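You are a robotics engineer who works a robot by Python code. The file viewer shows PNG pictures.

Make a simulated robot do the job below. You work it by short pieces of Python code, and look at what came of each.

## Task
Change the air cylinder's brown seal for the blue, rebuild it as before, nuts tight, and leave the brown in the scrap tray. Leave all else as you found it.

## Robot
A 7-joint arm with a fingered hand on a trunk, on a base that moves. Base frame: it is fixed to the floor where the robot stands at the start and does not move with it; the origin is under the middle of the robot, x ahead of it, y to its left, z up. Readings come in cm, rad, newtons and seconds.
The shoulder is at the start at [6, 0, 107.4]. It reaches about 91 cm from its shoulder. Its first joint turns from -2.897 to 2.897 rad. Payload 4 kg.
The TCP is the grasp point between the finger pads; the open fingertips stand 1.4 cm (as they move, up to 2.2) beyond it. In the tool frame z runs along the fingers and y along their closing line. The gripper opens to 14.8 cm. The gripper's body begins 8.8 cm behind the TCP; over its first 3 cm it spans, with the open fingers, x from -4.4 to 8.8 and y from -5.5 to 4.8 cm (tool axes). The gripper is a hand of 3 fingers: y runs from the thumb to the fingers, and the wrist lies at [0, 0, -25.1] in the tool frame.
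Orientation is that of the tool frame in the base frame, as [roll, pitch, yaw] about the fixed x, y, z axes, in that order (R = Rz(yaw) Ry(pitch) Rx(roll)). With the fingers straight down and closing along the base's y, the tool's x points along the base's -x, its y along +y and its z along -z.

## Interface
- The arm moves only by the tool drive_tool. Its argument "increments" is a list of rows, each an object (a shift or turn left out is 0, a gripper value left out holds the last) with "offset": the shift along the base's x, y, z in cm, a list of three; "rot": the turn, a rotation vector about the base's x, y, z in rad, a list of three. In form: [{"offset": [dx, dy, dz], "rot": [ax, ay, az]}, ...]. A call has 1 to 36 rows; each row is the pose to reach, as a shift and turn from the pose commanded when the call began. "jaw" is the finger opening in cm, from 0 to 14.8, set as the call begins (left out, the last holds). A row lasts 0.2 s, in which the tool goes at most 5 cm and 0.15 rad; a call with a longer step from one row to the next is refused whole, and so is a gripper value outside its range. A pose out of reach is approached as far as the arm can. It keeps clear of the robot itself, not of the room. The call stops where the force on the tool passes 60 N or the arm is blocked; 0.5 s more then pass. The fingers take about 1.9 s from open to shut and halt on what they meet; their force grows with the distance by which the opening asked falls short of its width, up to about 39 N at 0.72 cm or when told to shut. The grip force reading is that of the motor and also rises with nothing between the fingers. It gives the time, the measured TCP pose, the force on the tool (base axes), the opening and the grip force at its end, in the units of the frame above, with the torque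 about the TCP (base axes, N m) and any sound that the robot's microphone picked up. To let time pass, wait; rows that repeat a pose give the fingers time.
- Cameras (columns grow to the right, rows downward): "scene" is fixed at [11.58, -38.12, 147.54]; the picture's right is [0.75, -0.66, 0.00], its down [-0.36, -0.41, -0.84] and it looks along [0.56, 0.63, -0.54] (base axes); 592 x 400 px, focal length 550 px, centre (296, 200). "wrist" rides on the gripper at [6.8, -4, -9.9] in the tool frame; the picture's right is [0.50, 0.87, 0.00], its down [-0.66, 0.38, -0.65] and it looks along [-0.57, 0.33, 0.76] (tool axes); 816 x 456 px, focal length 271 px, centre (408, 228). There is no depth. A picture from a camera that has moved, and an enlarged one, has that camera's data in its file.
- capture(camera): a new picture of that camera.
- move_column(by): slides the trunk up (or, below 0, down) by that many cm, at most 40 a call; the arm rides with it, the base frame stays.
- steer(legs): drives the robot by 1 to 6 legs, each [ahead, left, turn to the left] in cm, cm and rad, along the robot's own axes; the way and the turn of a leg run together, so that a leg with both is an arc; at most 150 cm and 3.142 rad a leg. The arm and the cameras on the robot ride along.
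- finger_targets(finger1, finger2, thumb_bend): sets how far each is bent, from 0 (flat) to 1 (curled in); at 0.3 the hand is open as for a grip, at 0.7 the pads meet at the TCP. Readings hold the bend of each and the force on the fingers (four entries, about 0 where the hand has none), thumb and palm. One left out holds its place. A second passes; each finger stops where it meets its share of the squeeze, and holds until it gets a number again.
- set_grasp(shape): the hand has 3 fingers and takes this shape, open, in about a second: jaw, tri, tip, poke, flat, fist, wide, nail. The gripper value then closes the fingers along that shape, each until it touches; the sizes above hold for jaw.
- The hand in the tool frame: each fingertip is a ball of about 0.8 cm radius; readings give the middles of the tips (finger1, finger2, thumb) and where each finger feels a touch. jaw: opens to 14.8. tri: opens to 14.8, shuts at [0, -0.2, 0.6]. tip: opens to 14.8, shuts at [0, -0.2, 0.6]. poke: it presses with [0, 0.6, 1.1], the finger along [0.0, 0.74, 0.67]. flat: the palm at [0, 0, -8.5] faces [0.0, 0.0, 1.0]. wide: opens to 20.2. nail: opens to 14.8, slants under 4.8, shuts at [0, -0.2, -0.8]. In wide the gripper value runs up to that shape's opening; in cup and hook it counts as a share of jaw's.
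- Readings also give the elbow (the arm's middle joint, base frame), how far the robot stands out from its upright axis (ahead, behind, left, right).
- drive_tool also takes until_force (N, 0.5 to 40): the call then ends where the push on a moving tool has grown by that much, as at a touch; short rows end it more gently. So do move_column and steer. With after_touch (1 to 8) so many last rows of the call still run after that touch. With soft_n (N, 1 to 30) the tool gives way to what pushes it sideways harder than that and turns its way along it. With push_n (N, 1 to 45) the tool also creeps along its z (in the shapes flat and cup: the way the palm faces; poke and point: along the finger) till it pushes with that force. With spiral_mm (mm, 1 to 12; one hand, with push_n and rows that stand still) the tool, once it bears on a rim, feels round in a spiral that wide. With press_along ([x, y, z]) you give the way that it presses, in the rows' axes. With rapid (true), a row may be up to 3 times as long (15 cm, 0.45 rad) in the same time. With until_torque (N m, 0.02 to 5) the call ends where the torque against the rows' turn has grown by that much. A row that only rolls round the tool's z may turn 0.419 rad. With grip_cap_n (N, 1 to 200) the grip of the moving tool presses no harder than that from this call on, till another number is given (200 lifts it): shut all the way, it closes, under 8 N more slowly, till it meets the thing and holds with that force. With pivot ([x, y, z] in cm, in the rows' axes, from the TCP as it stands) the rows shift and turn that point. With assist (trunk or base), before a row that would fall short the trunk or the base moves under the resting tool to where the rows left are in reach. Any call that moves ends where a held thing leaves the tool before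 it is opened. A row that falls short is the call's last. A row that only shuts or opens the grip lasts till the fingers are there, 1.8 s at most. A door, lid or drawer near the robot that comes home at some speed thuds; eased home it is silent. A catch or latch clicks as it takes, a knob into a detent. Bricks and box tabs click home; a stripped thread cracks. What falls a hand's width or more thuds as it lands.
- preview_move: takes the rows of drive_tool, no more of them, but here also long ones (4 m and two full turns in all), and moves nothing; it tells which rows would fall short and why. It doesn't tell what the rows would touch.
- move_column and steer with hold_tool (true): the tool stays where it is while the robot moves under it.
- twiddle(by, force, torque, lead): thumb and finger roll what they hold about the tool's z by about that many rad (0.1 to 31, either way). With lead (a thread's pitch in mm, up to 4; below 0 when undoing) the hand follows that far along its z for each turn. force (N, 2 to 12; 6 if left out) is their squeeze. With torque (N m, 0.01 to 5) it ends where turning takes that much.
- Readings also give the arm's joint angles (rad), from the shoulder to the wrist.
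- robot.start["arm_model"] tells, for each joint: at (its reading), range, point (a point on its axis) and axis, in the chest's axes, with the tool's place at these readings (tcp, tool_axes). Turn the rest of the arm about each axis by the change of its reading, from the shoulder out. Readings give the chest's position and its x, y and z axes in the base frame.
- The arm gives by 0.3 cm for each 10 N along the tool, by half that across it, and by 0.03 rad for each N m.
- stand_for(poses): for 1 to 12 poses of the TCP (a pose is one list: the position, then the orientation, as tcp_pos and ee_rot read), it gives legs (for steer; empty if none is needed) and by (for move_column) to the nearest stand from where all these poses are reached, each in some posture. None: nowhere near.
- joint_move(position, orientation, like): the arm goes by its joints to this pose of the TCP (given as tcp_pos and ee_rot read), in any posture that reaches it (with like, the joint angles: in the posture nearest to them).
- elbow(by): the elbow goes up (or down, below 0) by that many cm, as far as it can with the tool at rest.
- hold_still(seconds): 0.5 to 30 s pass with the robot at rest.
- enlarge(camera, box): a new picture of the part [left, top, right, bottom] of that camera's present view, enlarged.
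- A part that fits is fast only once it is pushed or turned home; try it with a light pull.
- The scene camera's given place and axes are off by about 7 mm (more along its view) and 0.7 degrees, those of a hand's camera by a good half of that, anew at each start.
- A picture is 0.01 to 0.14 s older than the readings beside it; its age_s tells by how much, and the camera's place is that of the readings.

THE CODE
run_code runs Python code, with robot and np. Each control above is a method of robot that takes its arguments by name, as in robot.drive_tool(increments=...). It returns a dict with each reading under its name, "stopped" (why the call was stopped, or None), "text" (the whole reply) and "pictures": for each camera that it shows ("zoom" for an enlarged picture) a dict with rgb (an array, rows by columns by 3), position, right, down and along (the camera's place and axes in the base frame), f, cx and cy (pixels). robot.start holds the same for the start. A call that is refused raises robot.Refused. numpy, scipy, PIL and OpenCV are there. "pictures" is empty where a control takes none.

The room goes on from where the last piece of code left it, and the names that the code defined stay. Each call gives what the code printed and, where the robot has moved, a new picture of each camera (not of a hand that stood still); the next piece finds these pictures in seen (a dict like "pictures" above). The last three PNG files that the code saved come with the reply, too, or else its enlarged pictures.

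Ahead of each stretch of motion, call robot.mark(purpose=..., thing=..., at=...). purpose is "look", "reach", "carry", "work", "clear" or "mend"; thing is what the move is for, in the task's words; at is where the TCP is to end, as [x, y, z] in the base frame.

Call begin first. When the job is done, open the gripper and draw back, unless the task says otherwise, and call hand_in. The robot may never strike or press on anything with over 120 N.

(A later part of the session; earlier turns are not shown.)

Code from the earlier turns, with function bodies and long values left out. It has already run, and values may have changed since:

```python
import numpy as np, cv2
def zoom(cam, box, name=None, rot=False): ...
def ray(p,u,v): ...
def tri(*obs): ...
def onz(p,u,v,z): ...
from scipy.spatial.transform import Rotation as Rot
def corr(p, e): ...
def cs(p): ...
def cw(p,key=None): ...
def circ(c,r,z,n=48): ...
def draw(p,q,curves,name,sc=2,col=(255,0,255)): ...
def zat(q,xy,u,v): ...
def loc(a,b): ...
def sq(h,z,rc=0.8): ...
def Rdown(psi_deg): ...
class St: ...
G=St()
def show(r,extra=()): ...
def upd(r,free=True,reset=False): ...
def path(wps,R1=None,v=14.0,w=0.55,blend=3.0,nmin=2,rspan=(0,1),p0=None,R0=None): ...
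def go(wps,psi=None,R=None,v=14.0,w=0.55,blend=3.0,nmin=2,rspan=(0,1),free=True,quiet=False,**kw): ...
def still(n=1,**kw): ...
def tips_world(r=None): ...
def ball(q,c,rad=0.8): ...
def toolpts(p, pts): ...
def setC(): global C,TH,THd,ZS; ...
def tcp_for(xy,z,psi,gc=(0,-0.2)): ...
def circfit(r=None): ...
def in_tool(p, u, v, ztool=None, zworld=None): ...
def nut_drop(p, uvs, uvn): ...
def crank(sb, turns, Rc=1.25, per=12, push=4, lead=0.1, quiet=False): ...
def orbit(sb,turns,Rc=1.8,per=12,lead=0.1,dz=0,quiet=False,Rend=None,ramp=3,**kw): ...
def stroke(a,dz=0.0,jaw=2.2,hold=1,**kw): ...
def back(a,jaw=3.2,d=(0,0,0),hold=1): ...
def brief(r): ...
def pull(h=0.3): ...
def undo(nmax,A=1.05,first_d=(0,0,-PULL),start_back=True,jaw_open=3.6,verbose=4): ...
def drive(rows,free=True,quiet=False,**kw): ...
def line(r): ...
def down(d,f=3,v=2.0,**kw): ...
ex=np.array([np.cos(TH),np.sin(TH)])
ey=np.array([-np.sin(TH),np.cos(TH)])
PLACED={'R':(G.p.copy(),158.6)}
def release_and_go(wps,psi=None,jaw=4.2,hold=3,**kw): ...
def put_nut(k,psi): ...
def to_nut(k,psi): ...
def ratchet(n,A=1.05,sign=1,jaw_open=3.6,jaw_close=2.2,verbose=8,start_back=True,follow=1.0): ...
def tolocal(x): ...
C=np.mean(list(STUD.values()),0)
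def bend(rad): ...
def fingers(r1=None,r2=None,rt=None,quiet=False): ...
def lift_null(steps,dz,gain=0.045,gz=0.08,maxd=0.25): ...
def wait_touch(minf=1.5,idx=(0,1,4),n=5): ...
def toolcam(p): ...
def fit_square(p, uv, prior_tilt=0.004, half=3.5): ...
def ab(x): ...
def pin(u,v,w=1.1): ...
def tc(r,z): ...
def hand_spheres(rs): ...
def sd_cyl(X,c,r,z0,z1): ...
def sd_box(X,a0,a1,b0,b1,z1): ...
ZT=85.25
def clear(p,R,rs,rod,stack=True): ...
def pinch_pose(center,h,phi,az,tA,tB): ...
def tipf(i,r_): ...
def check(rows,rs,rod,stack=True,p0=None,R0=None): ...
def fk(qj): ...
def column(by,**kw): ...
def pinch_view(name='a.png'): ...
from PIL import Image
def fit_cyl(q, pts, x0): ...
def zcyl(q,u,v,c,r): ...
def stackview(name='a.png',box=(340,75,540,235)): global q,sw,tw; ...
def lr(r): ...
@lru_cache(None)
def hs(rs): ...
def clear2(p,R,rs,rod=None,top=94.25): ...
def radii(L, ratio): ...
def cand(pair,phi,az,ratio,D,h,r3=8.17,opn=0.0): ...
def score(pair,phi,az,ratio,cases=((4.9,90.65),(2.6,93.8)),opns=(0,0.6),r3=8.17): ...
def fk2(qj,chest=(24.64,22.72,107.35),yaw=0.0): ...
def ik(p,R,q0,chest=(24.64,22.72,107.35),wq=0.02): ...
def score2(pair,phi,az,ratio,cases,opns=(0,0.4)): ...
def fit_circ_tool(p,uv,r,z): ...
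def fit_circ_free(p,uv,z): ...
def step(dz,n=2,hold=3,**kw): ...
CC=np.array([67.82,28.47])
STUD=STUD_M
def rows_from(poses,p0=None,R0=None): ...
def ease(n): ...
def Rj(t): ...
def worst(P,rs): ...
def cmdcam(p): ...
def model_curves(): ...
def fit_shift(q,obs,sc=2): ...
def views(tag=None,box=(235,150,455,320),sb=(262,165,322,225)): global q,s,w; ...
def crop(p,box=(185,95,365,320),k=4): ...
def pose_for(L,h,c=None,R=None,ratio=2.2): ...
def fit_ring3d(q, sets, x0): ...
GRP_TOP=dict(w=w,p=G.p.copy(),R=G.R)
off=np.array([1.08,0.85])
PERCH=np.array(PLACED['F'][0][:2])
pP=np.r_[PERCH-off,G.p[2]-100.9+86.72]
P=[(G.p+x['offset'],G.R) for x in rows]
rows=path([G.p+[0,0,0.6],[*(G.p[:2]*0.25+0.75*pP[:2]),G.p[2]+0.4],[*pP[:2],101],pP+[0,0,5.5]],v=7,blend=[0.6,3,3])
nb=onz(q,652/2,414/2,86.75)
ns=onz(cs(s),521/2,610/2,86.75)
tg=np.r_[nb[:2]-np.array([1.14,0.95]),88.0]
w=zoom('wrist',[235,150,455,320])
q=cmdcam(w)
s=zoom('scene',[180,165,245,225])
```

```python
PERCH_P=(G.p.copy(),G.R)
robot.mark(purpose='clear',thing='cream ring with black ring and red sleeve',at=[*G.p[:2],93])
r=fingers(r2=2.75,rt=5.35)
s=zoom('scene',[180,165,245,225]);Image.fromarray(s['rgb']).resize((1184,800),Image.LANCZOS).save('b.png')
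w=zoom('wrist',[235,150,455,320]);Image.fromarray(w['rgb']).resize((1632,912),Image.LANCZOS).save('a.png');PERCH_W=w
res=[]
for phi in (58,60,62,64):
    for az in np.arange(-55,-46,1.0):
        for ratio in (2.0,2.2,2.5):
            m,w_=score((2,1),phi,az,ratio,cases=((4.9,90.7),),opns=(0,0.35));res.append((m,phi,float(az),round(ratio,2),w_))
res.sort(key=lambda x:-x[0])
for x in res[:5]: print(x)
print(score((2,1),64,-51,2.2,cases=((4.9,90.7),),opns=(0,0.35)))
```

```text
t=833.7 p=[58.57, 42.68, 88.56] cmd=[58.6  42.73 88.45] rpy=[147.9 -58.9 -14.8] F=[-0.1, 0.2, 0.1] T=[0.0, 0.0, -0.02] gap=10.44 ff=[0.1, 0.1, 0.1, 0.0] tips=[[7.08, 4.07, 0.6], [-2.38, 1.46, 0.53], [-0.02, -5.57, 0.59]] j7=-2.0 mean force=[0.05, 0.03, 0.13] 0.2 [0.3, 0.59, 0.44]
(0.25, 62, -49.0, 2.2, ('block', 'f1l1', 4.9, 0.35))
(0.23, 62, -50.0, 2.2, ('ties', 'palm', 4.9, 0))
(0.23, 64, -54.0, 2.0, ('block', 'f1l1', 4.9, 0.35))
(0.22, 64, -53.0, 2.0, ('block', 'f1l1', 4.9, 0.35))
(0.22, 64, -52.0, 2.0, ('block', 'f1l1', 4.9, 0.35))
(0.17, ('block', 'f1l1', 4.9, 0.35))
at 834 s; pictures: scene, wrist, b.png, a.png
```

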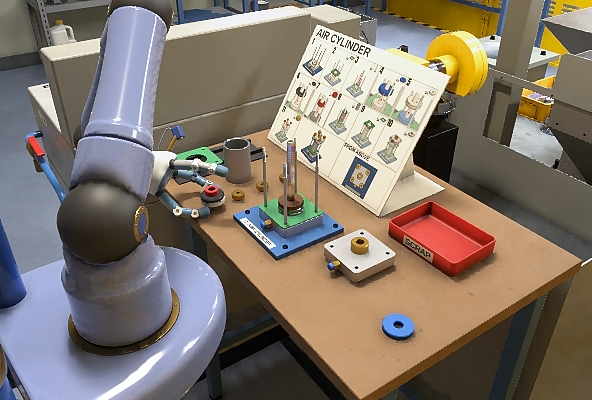

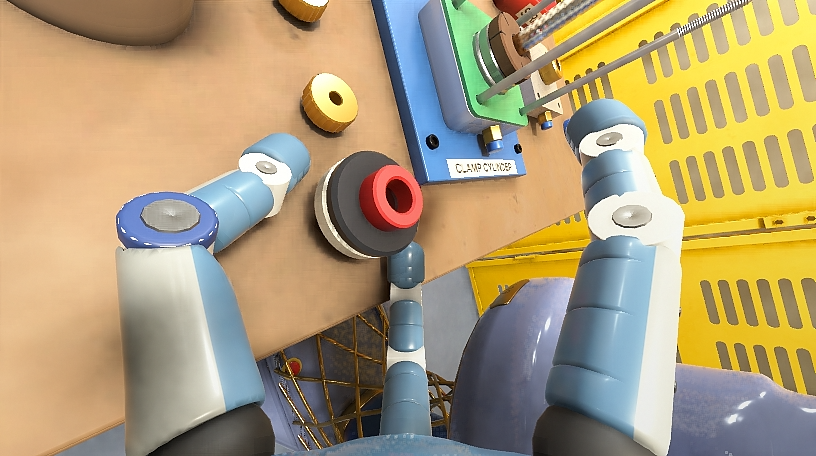

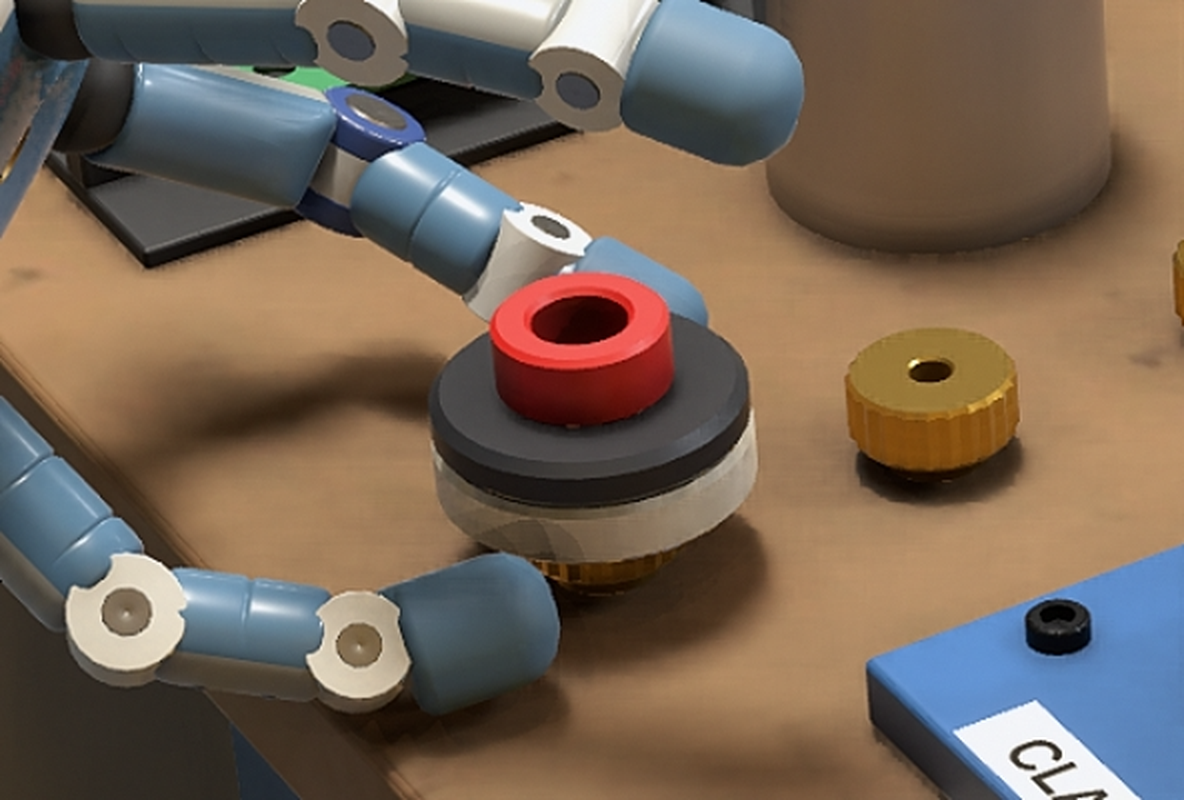

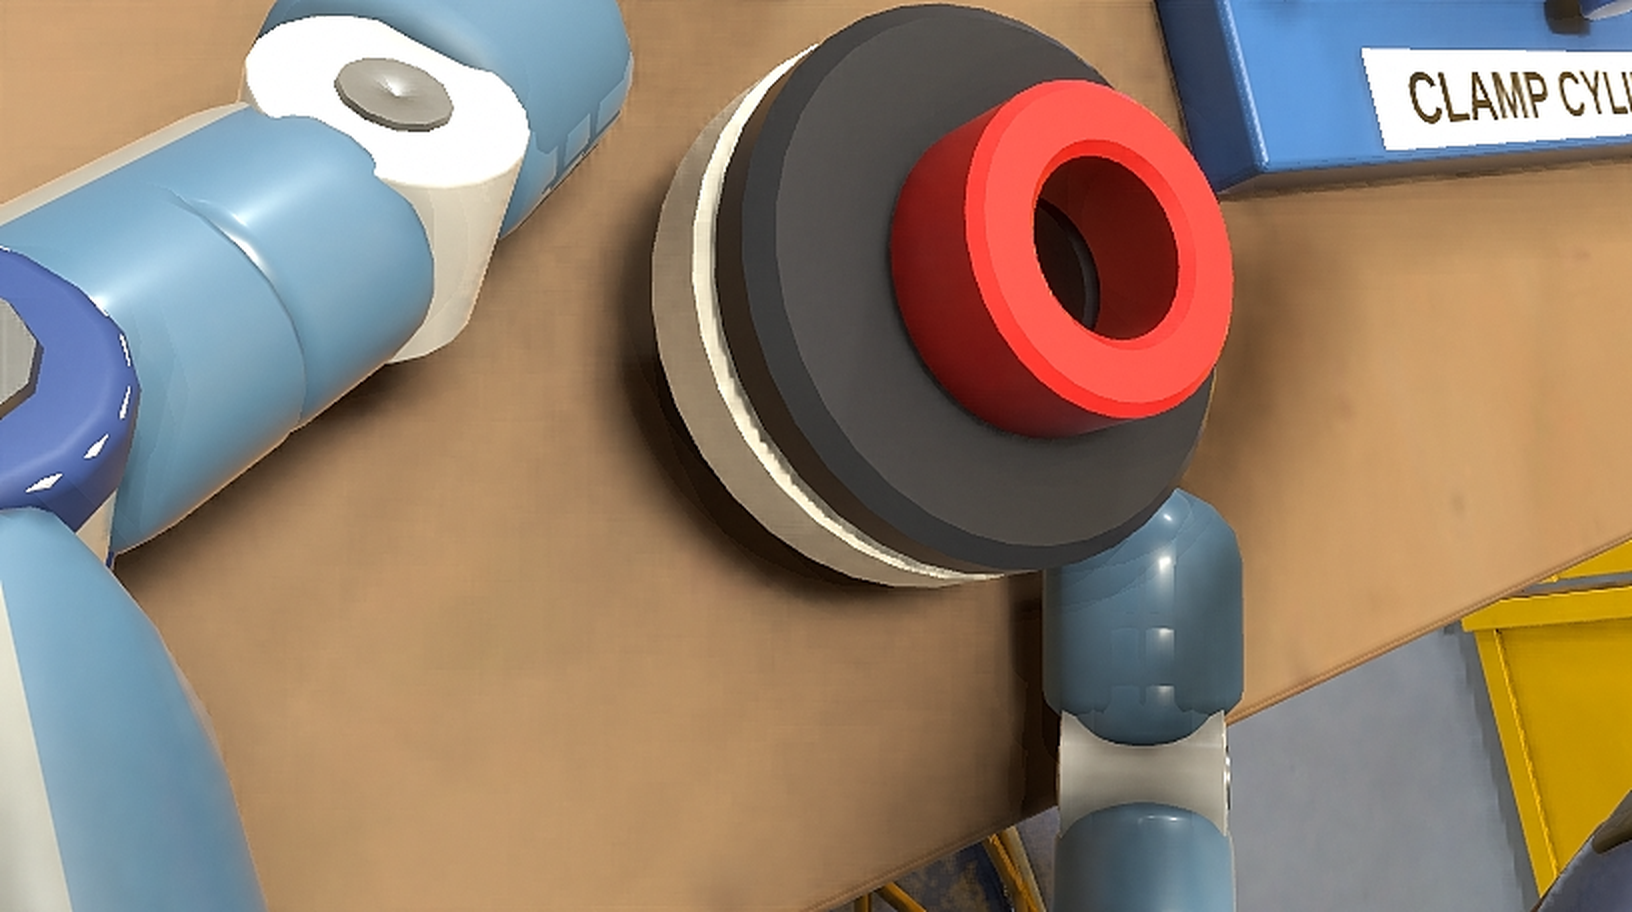

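```python
pb_=np.array([66.78,27.68,92.18])
robot.mark(purpose='reach',thing='brown seal',at=list(pb_))
rows=path([G.p+[0,0,6],[*G.p[:2],103],[*(0.5*G.p[:2]+0.5*pb_[:2]),107.0],[*pb_[:2],107.0],[*pb_[:2],104.6]],v=11,blend=[2,4,3,1.5])
print(worst([(G.p+x['offset'],G.R) for x in rows],(8.17,2.75,5.5)))
r=drive(rows)
r=fingers(r2=2.43,rt=4.95,quiet=True)
w=zoom('wrist',[215,130,445,330]);q=cmdcam(w)
draw(w,q,[c_+[0.05,0.24,0] for c_ in model_curves()],'a.png',2)
print(line(G.last))
```

```text
{'rod': (1.85, 'f1l2'), 'table': (1.0, 'f1l1'), 'nuts': (1.35, 'f1l2'), 'ties': (0.55, 'f2l2')}
t=837.4 p=[66.7, 27.54, 104.53] cmd=[ 66.75  27.63 104.58] rpy=[147.9 -58.8 -14.9] F=[-0.9, -0.5, 0.1] T=[0.03, 0.0, 0.0] gap=10.34 ff=[0.0, 0.0, 0.0, 0.0] tips=[[7.08, 4.07, 0.6], [-2.38, 1.46, 0.53], [0.04, -5.57, 0.57]] j7=-2.531
t=838.2 p=[66.71, 27.56, 104.51] cmd=[ 66.75  27.63 104.58] rpy=[148.  -58.9 -14.7] F=[-0.1, -0.8, 0.3] T=[0.03, 0.04, 0.06] gap=10.08 ff=[0.0, 0.0, 0.1, 0.1] tips=[[7.08, 4.07, 0.6], [-2.19, 1.33, 0.61], [-0.1, -5.07, 0.58]] j7=-2.531 mean force=[0.13, -0.06, 0.0]
at 838 s; pictures: scene, wrist, a.png
```

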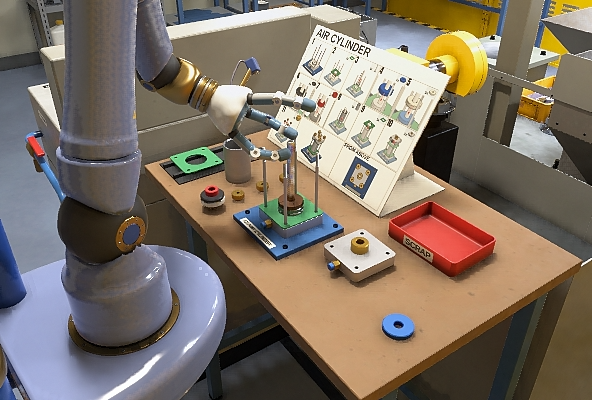

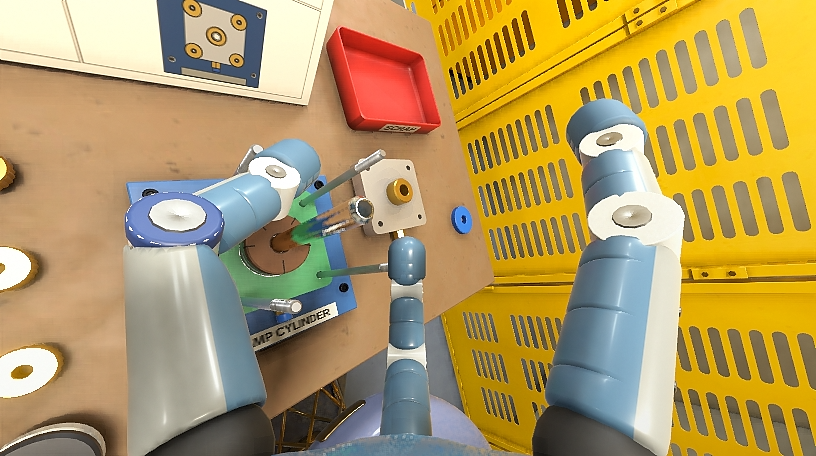

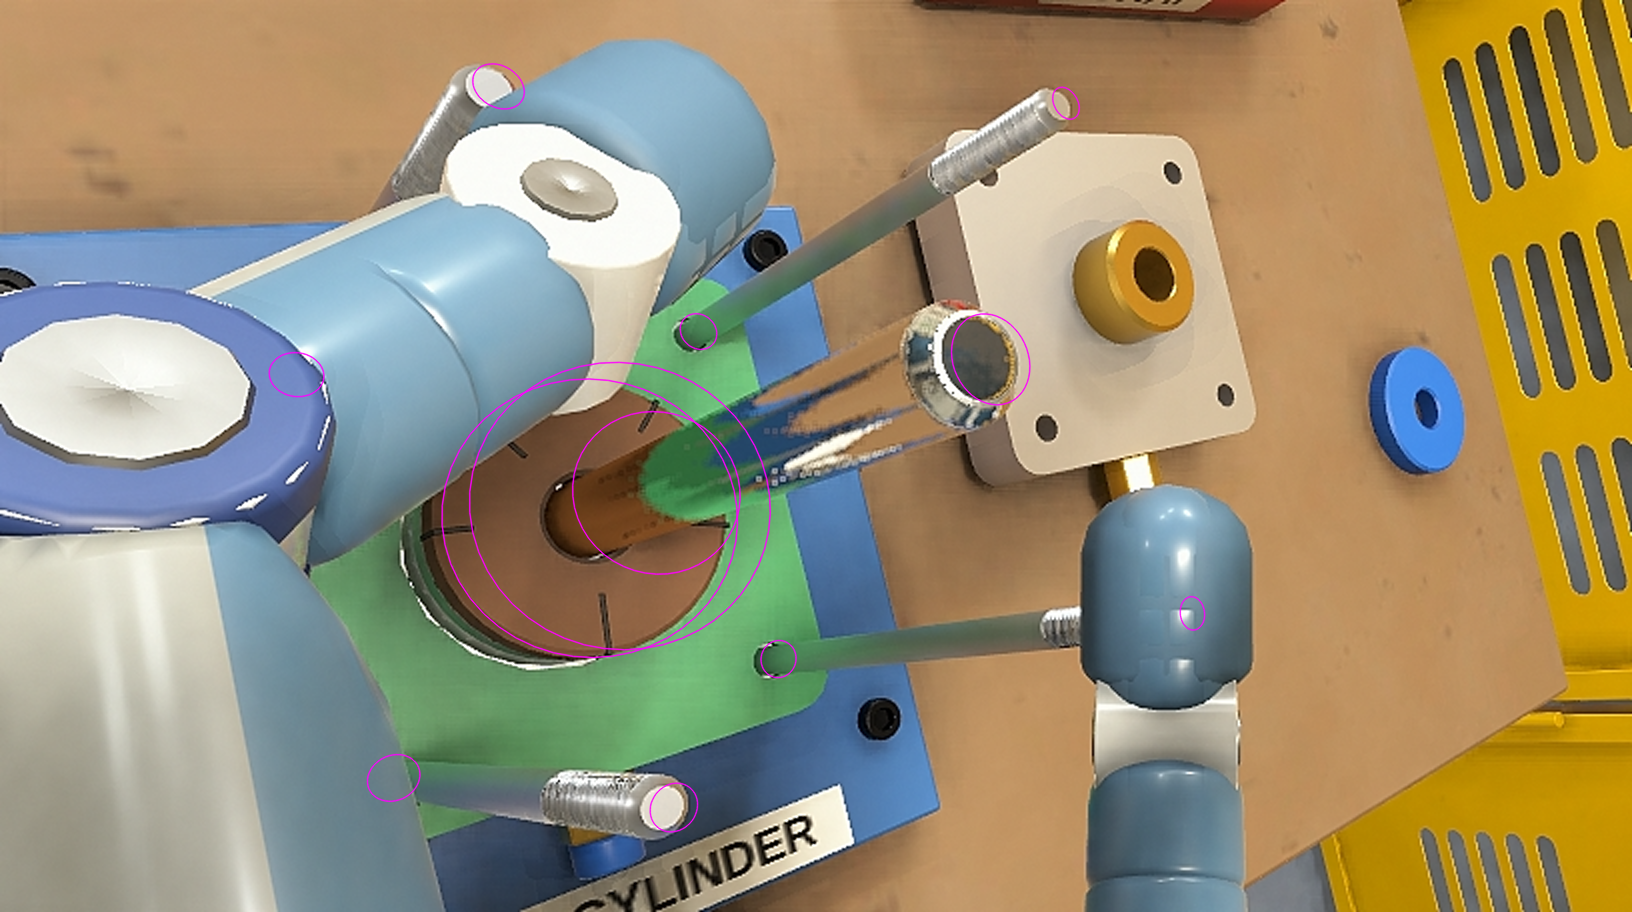

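```python
obs=[([*STUD['R'],101.72],(1060,104)),([*STUD['B'],101.72],(489,84)),([*STUD['L'],101.72],(663,806)),([*CC,103.5],(976,358)),([*STUD['R'],89.05],(692,333)),([*STUD['F'],89.05],(772,660))]
d3,e=fit_shift(q,obs);print(d3,e)
tgt=np.r_[np.array([66.79,27.66])+(d3[:2]-[0.05,0.24])*0.8,92.2+ (d3[2]+0.05)*0.5];print(tgt)
r=go([tgt+[0,0,11.5],tgt],v=2.5,blend=0.5,until_force=3.5)
if not r['stopped']:
    r=fingers(r2=2.0,rt=4.5)
    robot.mark(purpose='carry',thing='brown seal',at=[*loc(19.4,-20.7),89])
    r=step(0.5,n=3)
views()
```

```text
[ 0.09  0.3  -0.09] 2.0691428207136937
[66.82 27.71 92.18]
t=844.2 p=[66.81, 27.68, 92.27] cmd=[66.82 27.7  92.2 ] rpy=[148.  -58.9 -14.7] F=[-1.5, 1.0, -0.1] T=[0.02, 0.0, -0.02] gap=10.08 ff=[0.0, 0.0, 0.0, 0.1] tips=[[7.08, 4.07, 0.6], [-2.19, 1.33, 0.61], [-0.1, -5.07, 0.58]] j7=-2.105
t=845.4 p=[66.81, 27.67, 92.27] cmd=[66.82 27.7  92.2 ] rpy=[148.  -58.9 -14.7] F=[-0.1, -1.1, -0.7] T=[-0.04, 0.02, 0.01] gap=9.69 ff=[0.0, 3.1, 3.1, 0.0] tips=[[7.08, 4.07, 0.6], [-1.88, 1.07, 0.55], [-0.05, -4.73, 0.52]] j7=-2.107 mean force=[-0.26, -0.07, -0.07] touch=[None, [-1.54, 0.54, 0.46], [-0.2, -4.06, 0.56]] 2.9 [0.3, 0.63, 0.48]
cmd z=92.70 z=92.78 F=[0.01, 0.08, -0.31] ff=[0.0, 2.9, 2.8]  []
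at 847 s; pictures: scene, wrist, a.png, b.png
```

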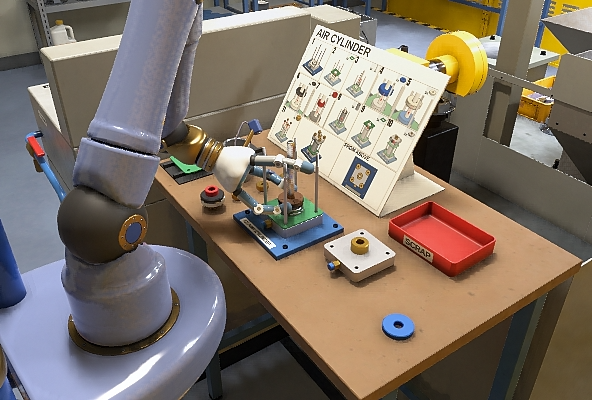

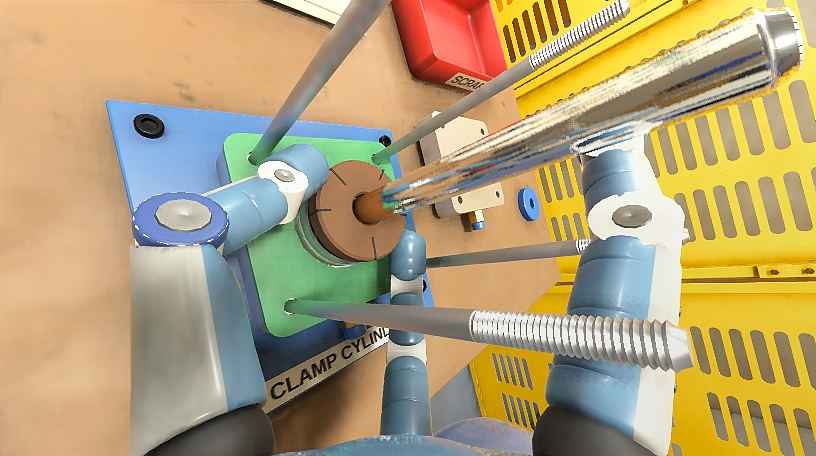

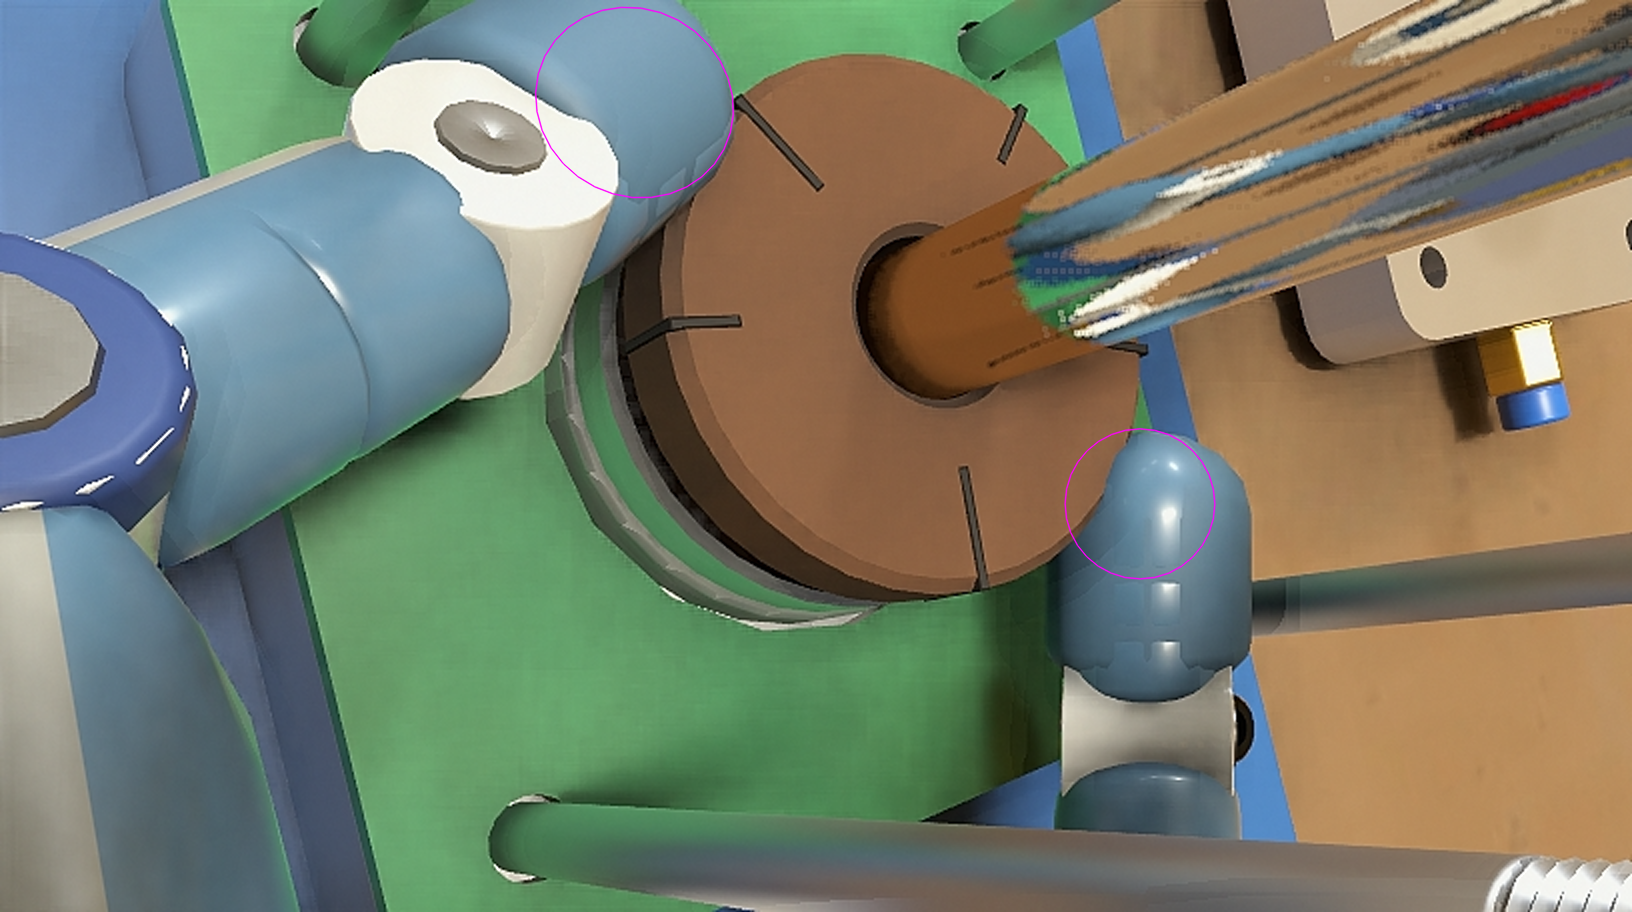

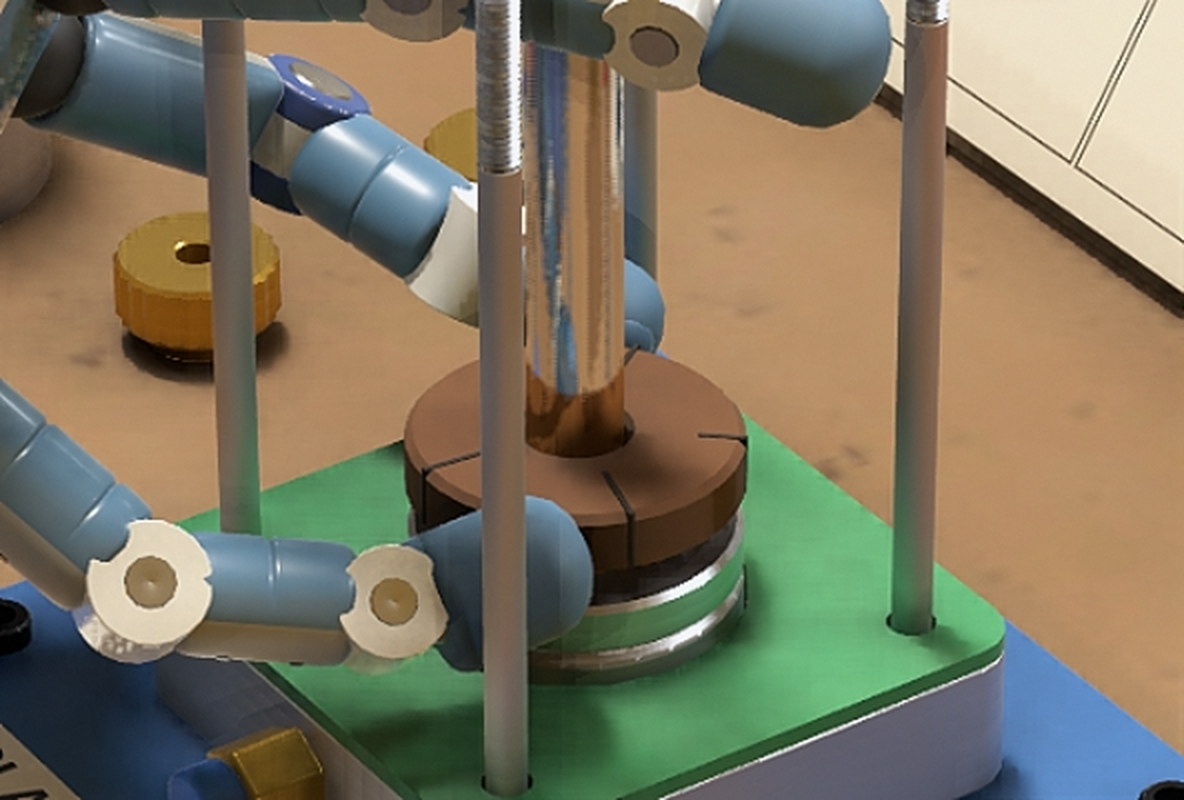

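```python
r=go([G.p+[0,0,13.8]],v=2.5,free=False,until_force=2.5)
S=robot.capture(camera='scene')['pictures']['scene'];qs=cs(S)
br=onz(qs,382,217,ZT);bl=onz(qs,268,138,ZT);print(tolocal(br),tolocal(bl))
e=(br-bl)/np.linalg.norm(br-bl);o,d=ray(qs,449,77);tr=o+d*((br-o)@e)/(d@e);print(tr,tolocal(tr))
SH=(bl,br,tr)
print('tray',[tolocal(onz(qs,u,v,88.55)) for u,v in ((388,221),(431,202),(495,238),(453,261))])
print('blue',onz(qs,398,323,86.25))
print(G.last['joint angles'],G.last['chest position'])
```

```text
t=853.5 p=[66.81, 27.78, 106.56] cmd=[ 66.82  27.7  106.5 ] rpy=[148.  -58.9 -14.8] F=[-0.1, -0.6, -0.7] T=[0.01, 0.01, -0.02] gap=9.73 ff=[0.0, 2.9, 3.0, 0.1] tips=[[7.08, 4.07, 0.6], [-1.83, 0.96, 0.57], [0.0, -4.74, 0.63]] j7=-2.606 touch=[None, [-1.56, 0.43, 0.5], [-0.24, -4.08, 0.65]]
[16.56 -8.03 85.25] [16.34 34.76 85.25]
[ 97.05  17.12 111.52] [ 30.24  -7.96 111.52]
tray [array([ 13.17, -13.07,  88.55]), array([ 24.61, -13.01,  88.55]), array([ 25.42, -27.86,  88.55]), array([ 14.26, -28.08,  88.55])]
blue [62.64 -3.   86.25]
[-0.258, 0.133, 0.572, 2.304, -1.215, 1.374, -2.606] [24.5, 22.61, 106.32]
at 853 s; pictures: scene, wrist
```

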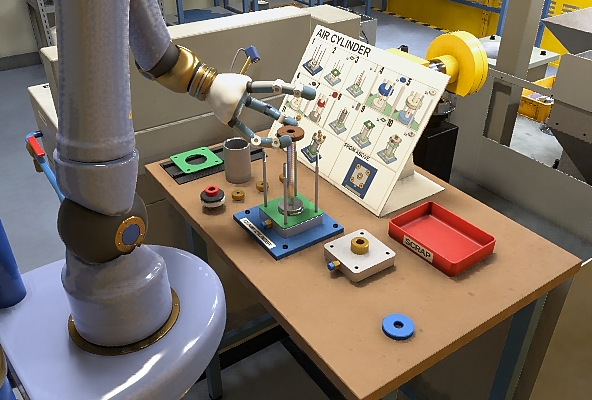

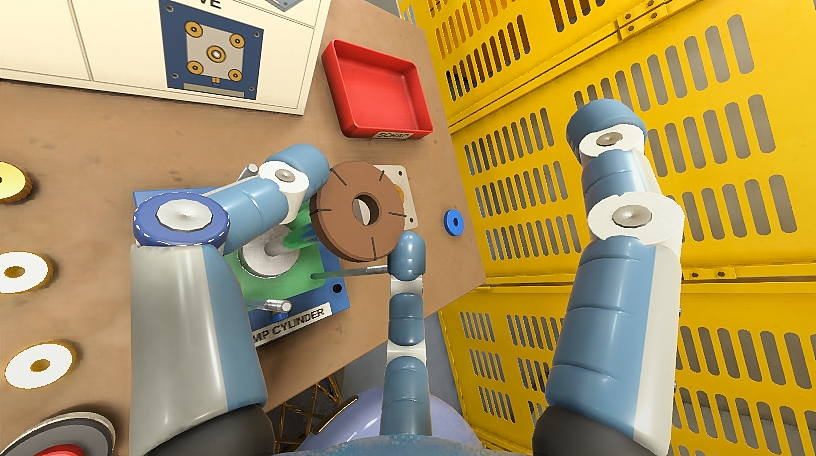

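```python
_clear2=clear2
def clear2(p,R,rs):
    out=_clear2(p,R,rs);P,Rr,N=hs(tuple(np.round(rs,2)));X=p+R.apply(P)
    a=(X[:,:2]-C)@ex;b=(X[:,:2]-C)@ey
    dn=((16.4-a)*26.3+(X[:,2]-ZT)*13.7)/np.hypot(26.3,13.7);db=np.maximum(-8.2-b,b-35)
    d=np.where((dn>0)&(db>0),np.hypot(dn,db),np.maximum(dn,db))-Rr;j=d.argmin();out['sheet']=(round(float(d[j]),2),str(N[j]))
    # tray as four walls
    da=np.abs(a-19.4)-5.7;dbb=np.abs(b+20.5)-7.5;dw=np.abs(np.where((da>0)&(dbb>0),np.hypot(da,dbb),np.maximum(da,dbb)));dz=X[:,2]-88.55
    d=np.where(dz>0,np.hypot(dw,dz),dw)-0.3-Rr;j=d.argmin();out['tray']=(round(float(d[j]),2),str(N[j]))
    return out
tA,tB=tipf(2,4.6),tipf(1,2.08)
mid=(tA+tB)/2;m0=G.p+G.R.apply(mid)
Rnom=pinch_pose(m0[:2],m0[2],64,-51,tA,tB)[1];er=(G.R*Rnom.inv()).as_rotvec();print(np.degrees(er))
TC=loc(19.8,-20.5)
pr=path([m0+[1,-2.5,0.8],[*loc(10,-16),104],[*TC,99],[*TC,89.5]],None,v=9,blend=[1,6,4],p0=m0,nmin=24)
n=len(pr);P=[]
for i,x in enumerate(pr):
    u=np.clip(((i+1)/n-0.08)/0.8,0,1);u=0.5*u+0.5*(3*u*u-2*u**3)
    m=m0+x['offset'];p,R=pinch_pose(m[:2],m[2],64-44*u,-51-85*u,tA,tB);R=Rot.from_rotvec(er*(1-u))*R;P.append((m-R.apply(mid),R))
print(n,worst(P+[(P[-1][0]-[0,0,1.6],P[-1][1])],(8.17,2.08,4.6)),max((b[1]*a[1].inv()).magnitude() for a,b in zip(P,P[1:])))
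rows=rows_from(P);print(robot.preview_move(increments=rows)['text'][:200],P[-1][1].as_euler('xyz',degrees=True))
```

```text
[ 0.   -0.03  0.06]
24 {'rod': (2.03, 'f2l2'), 'table': (1.85, 'f1l2'), 'tray': (0.53, 'f2l1'), 'ties': (2.45, 'f1l1')} 0.1087491230162588
every row is in reach
fingertips at the last pose, as now bent (base frame): [[76.7, 2.0, 92.8], [83.2, 8.0, 89.5], [87.4, 3.7, 89.5]] [ 173.68  -19.01 -117.23]
at 853 s; pictures: scene, wrist
```

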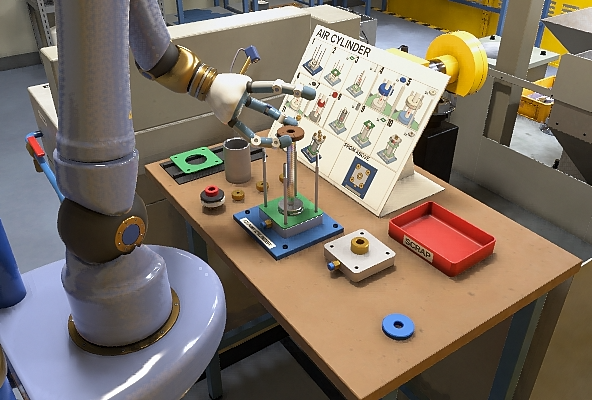

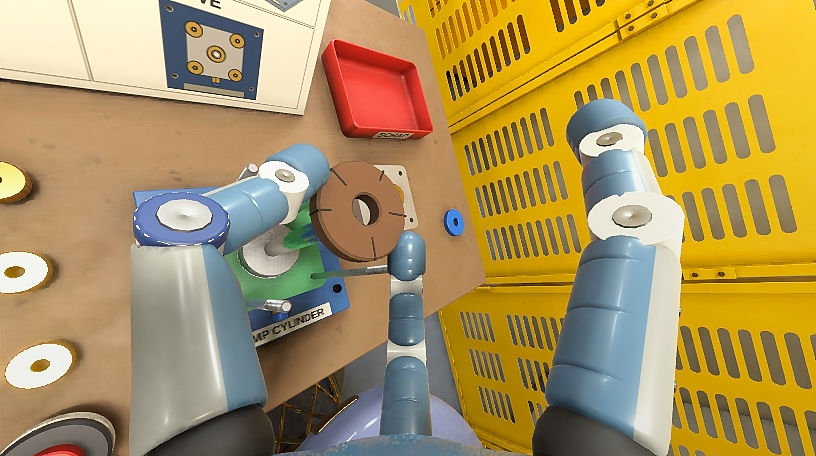

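```python
sh_=np.r_[-0.9*ex+0.3*ey,0]
P=[(p+sh_*min(1,(i+1)/16),R) for i,(p,R) in enumerate(P)]
print(worst([(P[-1][0]-[0,0,1.7],P[-1][1])],(8.17,2.7,5.3)))
robot.mark(purpose='carry',thing='brown seal',at=list(P[-1][0]-[0,0,1.6]))
r=drive(rows_from(P))
r=down(1.9,1.8,v=1.5,free=False)
s=zoom('scene',[380,185,500,275]);Image.fromarray(s['rgb']).resize((1184,800),Image.LANCZOS).save('b.png')
```

```text
{'table': (1.61, 'f1l2'), 'tray': (0.85, 'f2l1')}
t=858.6 p=[82.67, 6.54, 90.53] cmd=[82.61  6.52 90.54] rpy=[ 173.7  -18.7 -117. ] F=[0.3, 0.0, -0.7] T=[-0.01, 0.01, 0.01] gap=9.73 ff=[0.1, 2.8, 2.8, 0.0] tips=[[7.08, 4.07, 0.6], [-1.83, 0.96, 0.57], [0.0, -4.74, 0.63]] j7=-2.635 touch=[None, [-1.62, 0.41, 0.51], [-0.22, -4.05, 0.58]]
t=860.4 p=[82.56, 6.53, 88.59] cmd=[82.61  6.52 88.64] rpy=[ 173.8  -18.8 -116.9] F=[-0.2, 0.4, -0.1] T=[0.0, -0.01, 0.04] gap=9.73 ff=[0.0, 2.8, 2.9, 0.1] tips=[[7.08, 4.07, 0.6], [-1.83, 0.96, 0.57], [0.0, -4.74, 0.63]] j7=-2.623 touch=[None, [-1.63, 0.43, 0.58], [-0.17, -4.07, 0.57]]
at 860 s; pictures: scene, wrist, b.png
```

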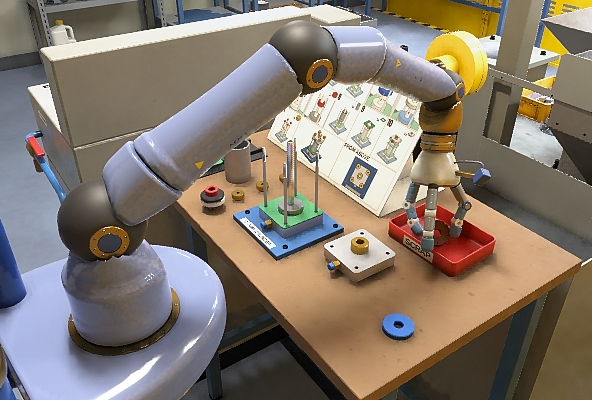

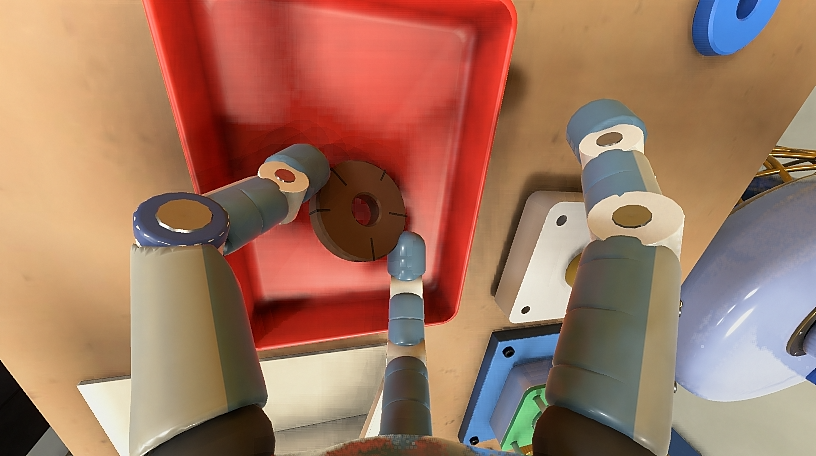

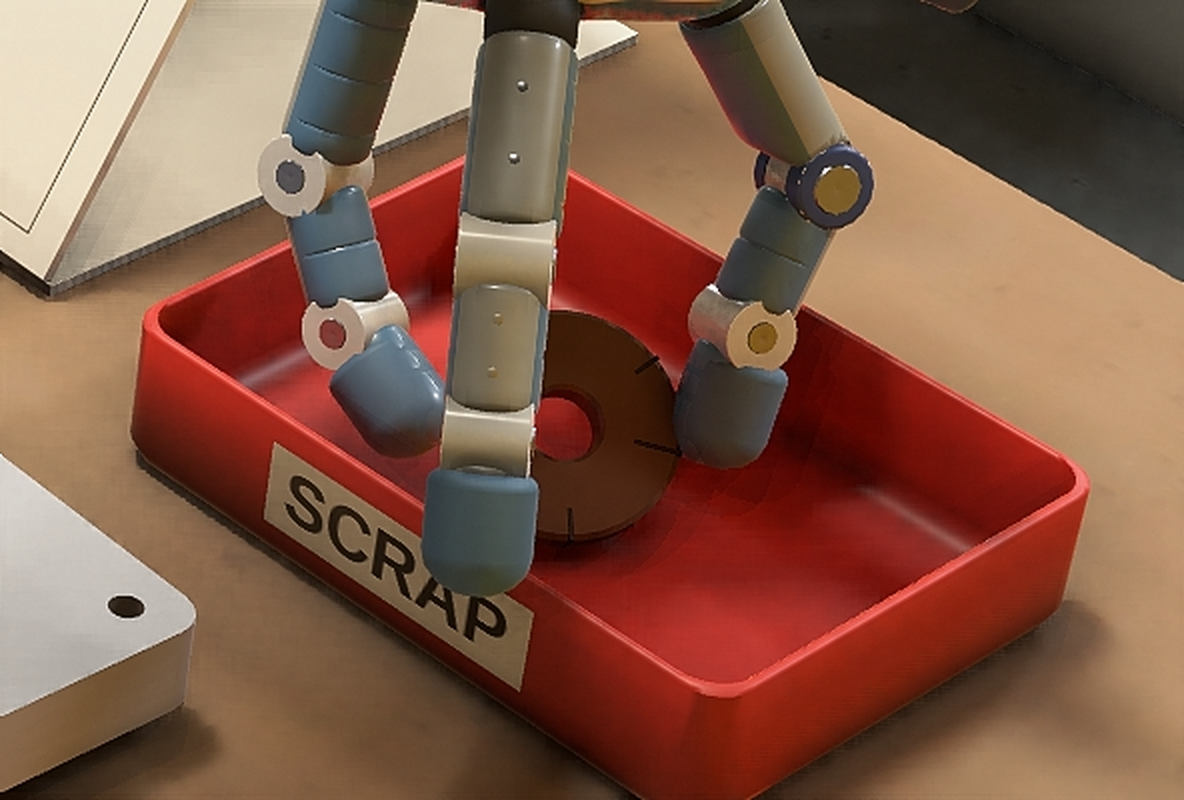

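```python
robot.mark(purpose='clear',thing='brown seal',at=[*G.p[:2],95])
r=fingers(r2=2.8,rt=5.3,quiet=True);print(r.get('heard'))
BLUE=np.array([62.5,-3.25])
robot.mark(purpose='reach',thing='blue seal',at=[*(BLUE+0.5*ex),86.6])
pb_=np.r_[BLUE+0.5*ex,90.5]
rows=path([G.p+[0,0,6.5],[*(0.3*G.p[:2]+0.7*pb_[:2]),96],[*pb_[:2],94.5],pb_],Rdown(143.6),v=10,w=0.6,blend=[3,4,2],rspan=(0.15,0.9))
print(len(rows),worst([(G.p+x['offset'],Rot.from_rotvec(x['rot'])*G.R) for x in rows],(6.5,4.3,5.0)),robot.preview_move(increments=rows)['text'][:60])
r=drive(rows[:4],quiet=True)
rows=path([G.p+[0,0,3.0],[*(0.3*G.p[:2]+0.7*pb_[:2]),96],[*pb_[:2],94.5],pb_],Rdown(143.6),v=10,w=0.6,blend=[3,4,2],rspan=(0.03,0.9))
r=drive(rows,jaw=6.1)
w=zoom('wrist',[300,90,520,290]);q=cmdcam(w);draw(w,q,[circ(BLUE,2.45,86.05),circ(BLUE,0.81,86.25),circ(BLUE,2.45,85.25)],'a.png',2)
s=zoom('scene',[380,185,500,275]);Image.fromarray(s['rgb']).resize((1184,800),Image.LANCZOS).save('b.png')
```

```text
None
22 {'table': (1.65, 'f1l2'), 'tray': (0.21, 'f1l1')} every row is in reach
fingertips at the last pose, as now be
t=867.1 p=[63.05, -3.22, 90.57] cmd=[63.01 -3.29 90.51] rpy=[179.7  -0.1 143.6] F=[0.4, -0.2, 0.4] T=[0.0, 0.02, 0.01] gap=6.19 ff=[0.0, 0.1, 0.1, 0.0] tips=[[3.39, 1.94, 0.66], [-3.3, 1.89, 0.58], [0.02, -3.88, 0.65]] j7=-1.637
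at 867 s; pictures: scene, wrist, a.png, b.png
```

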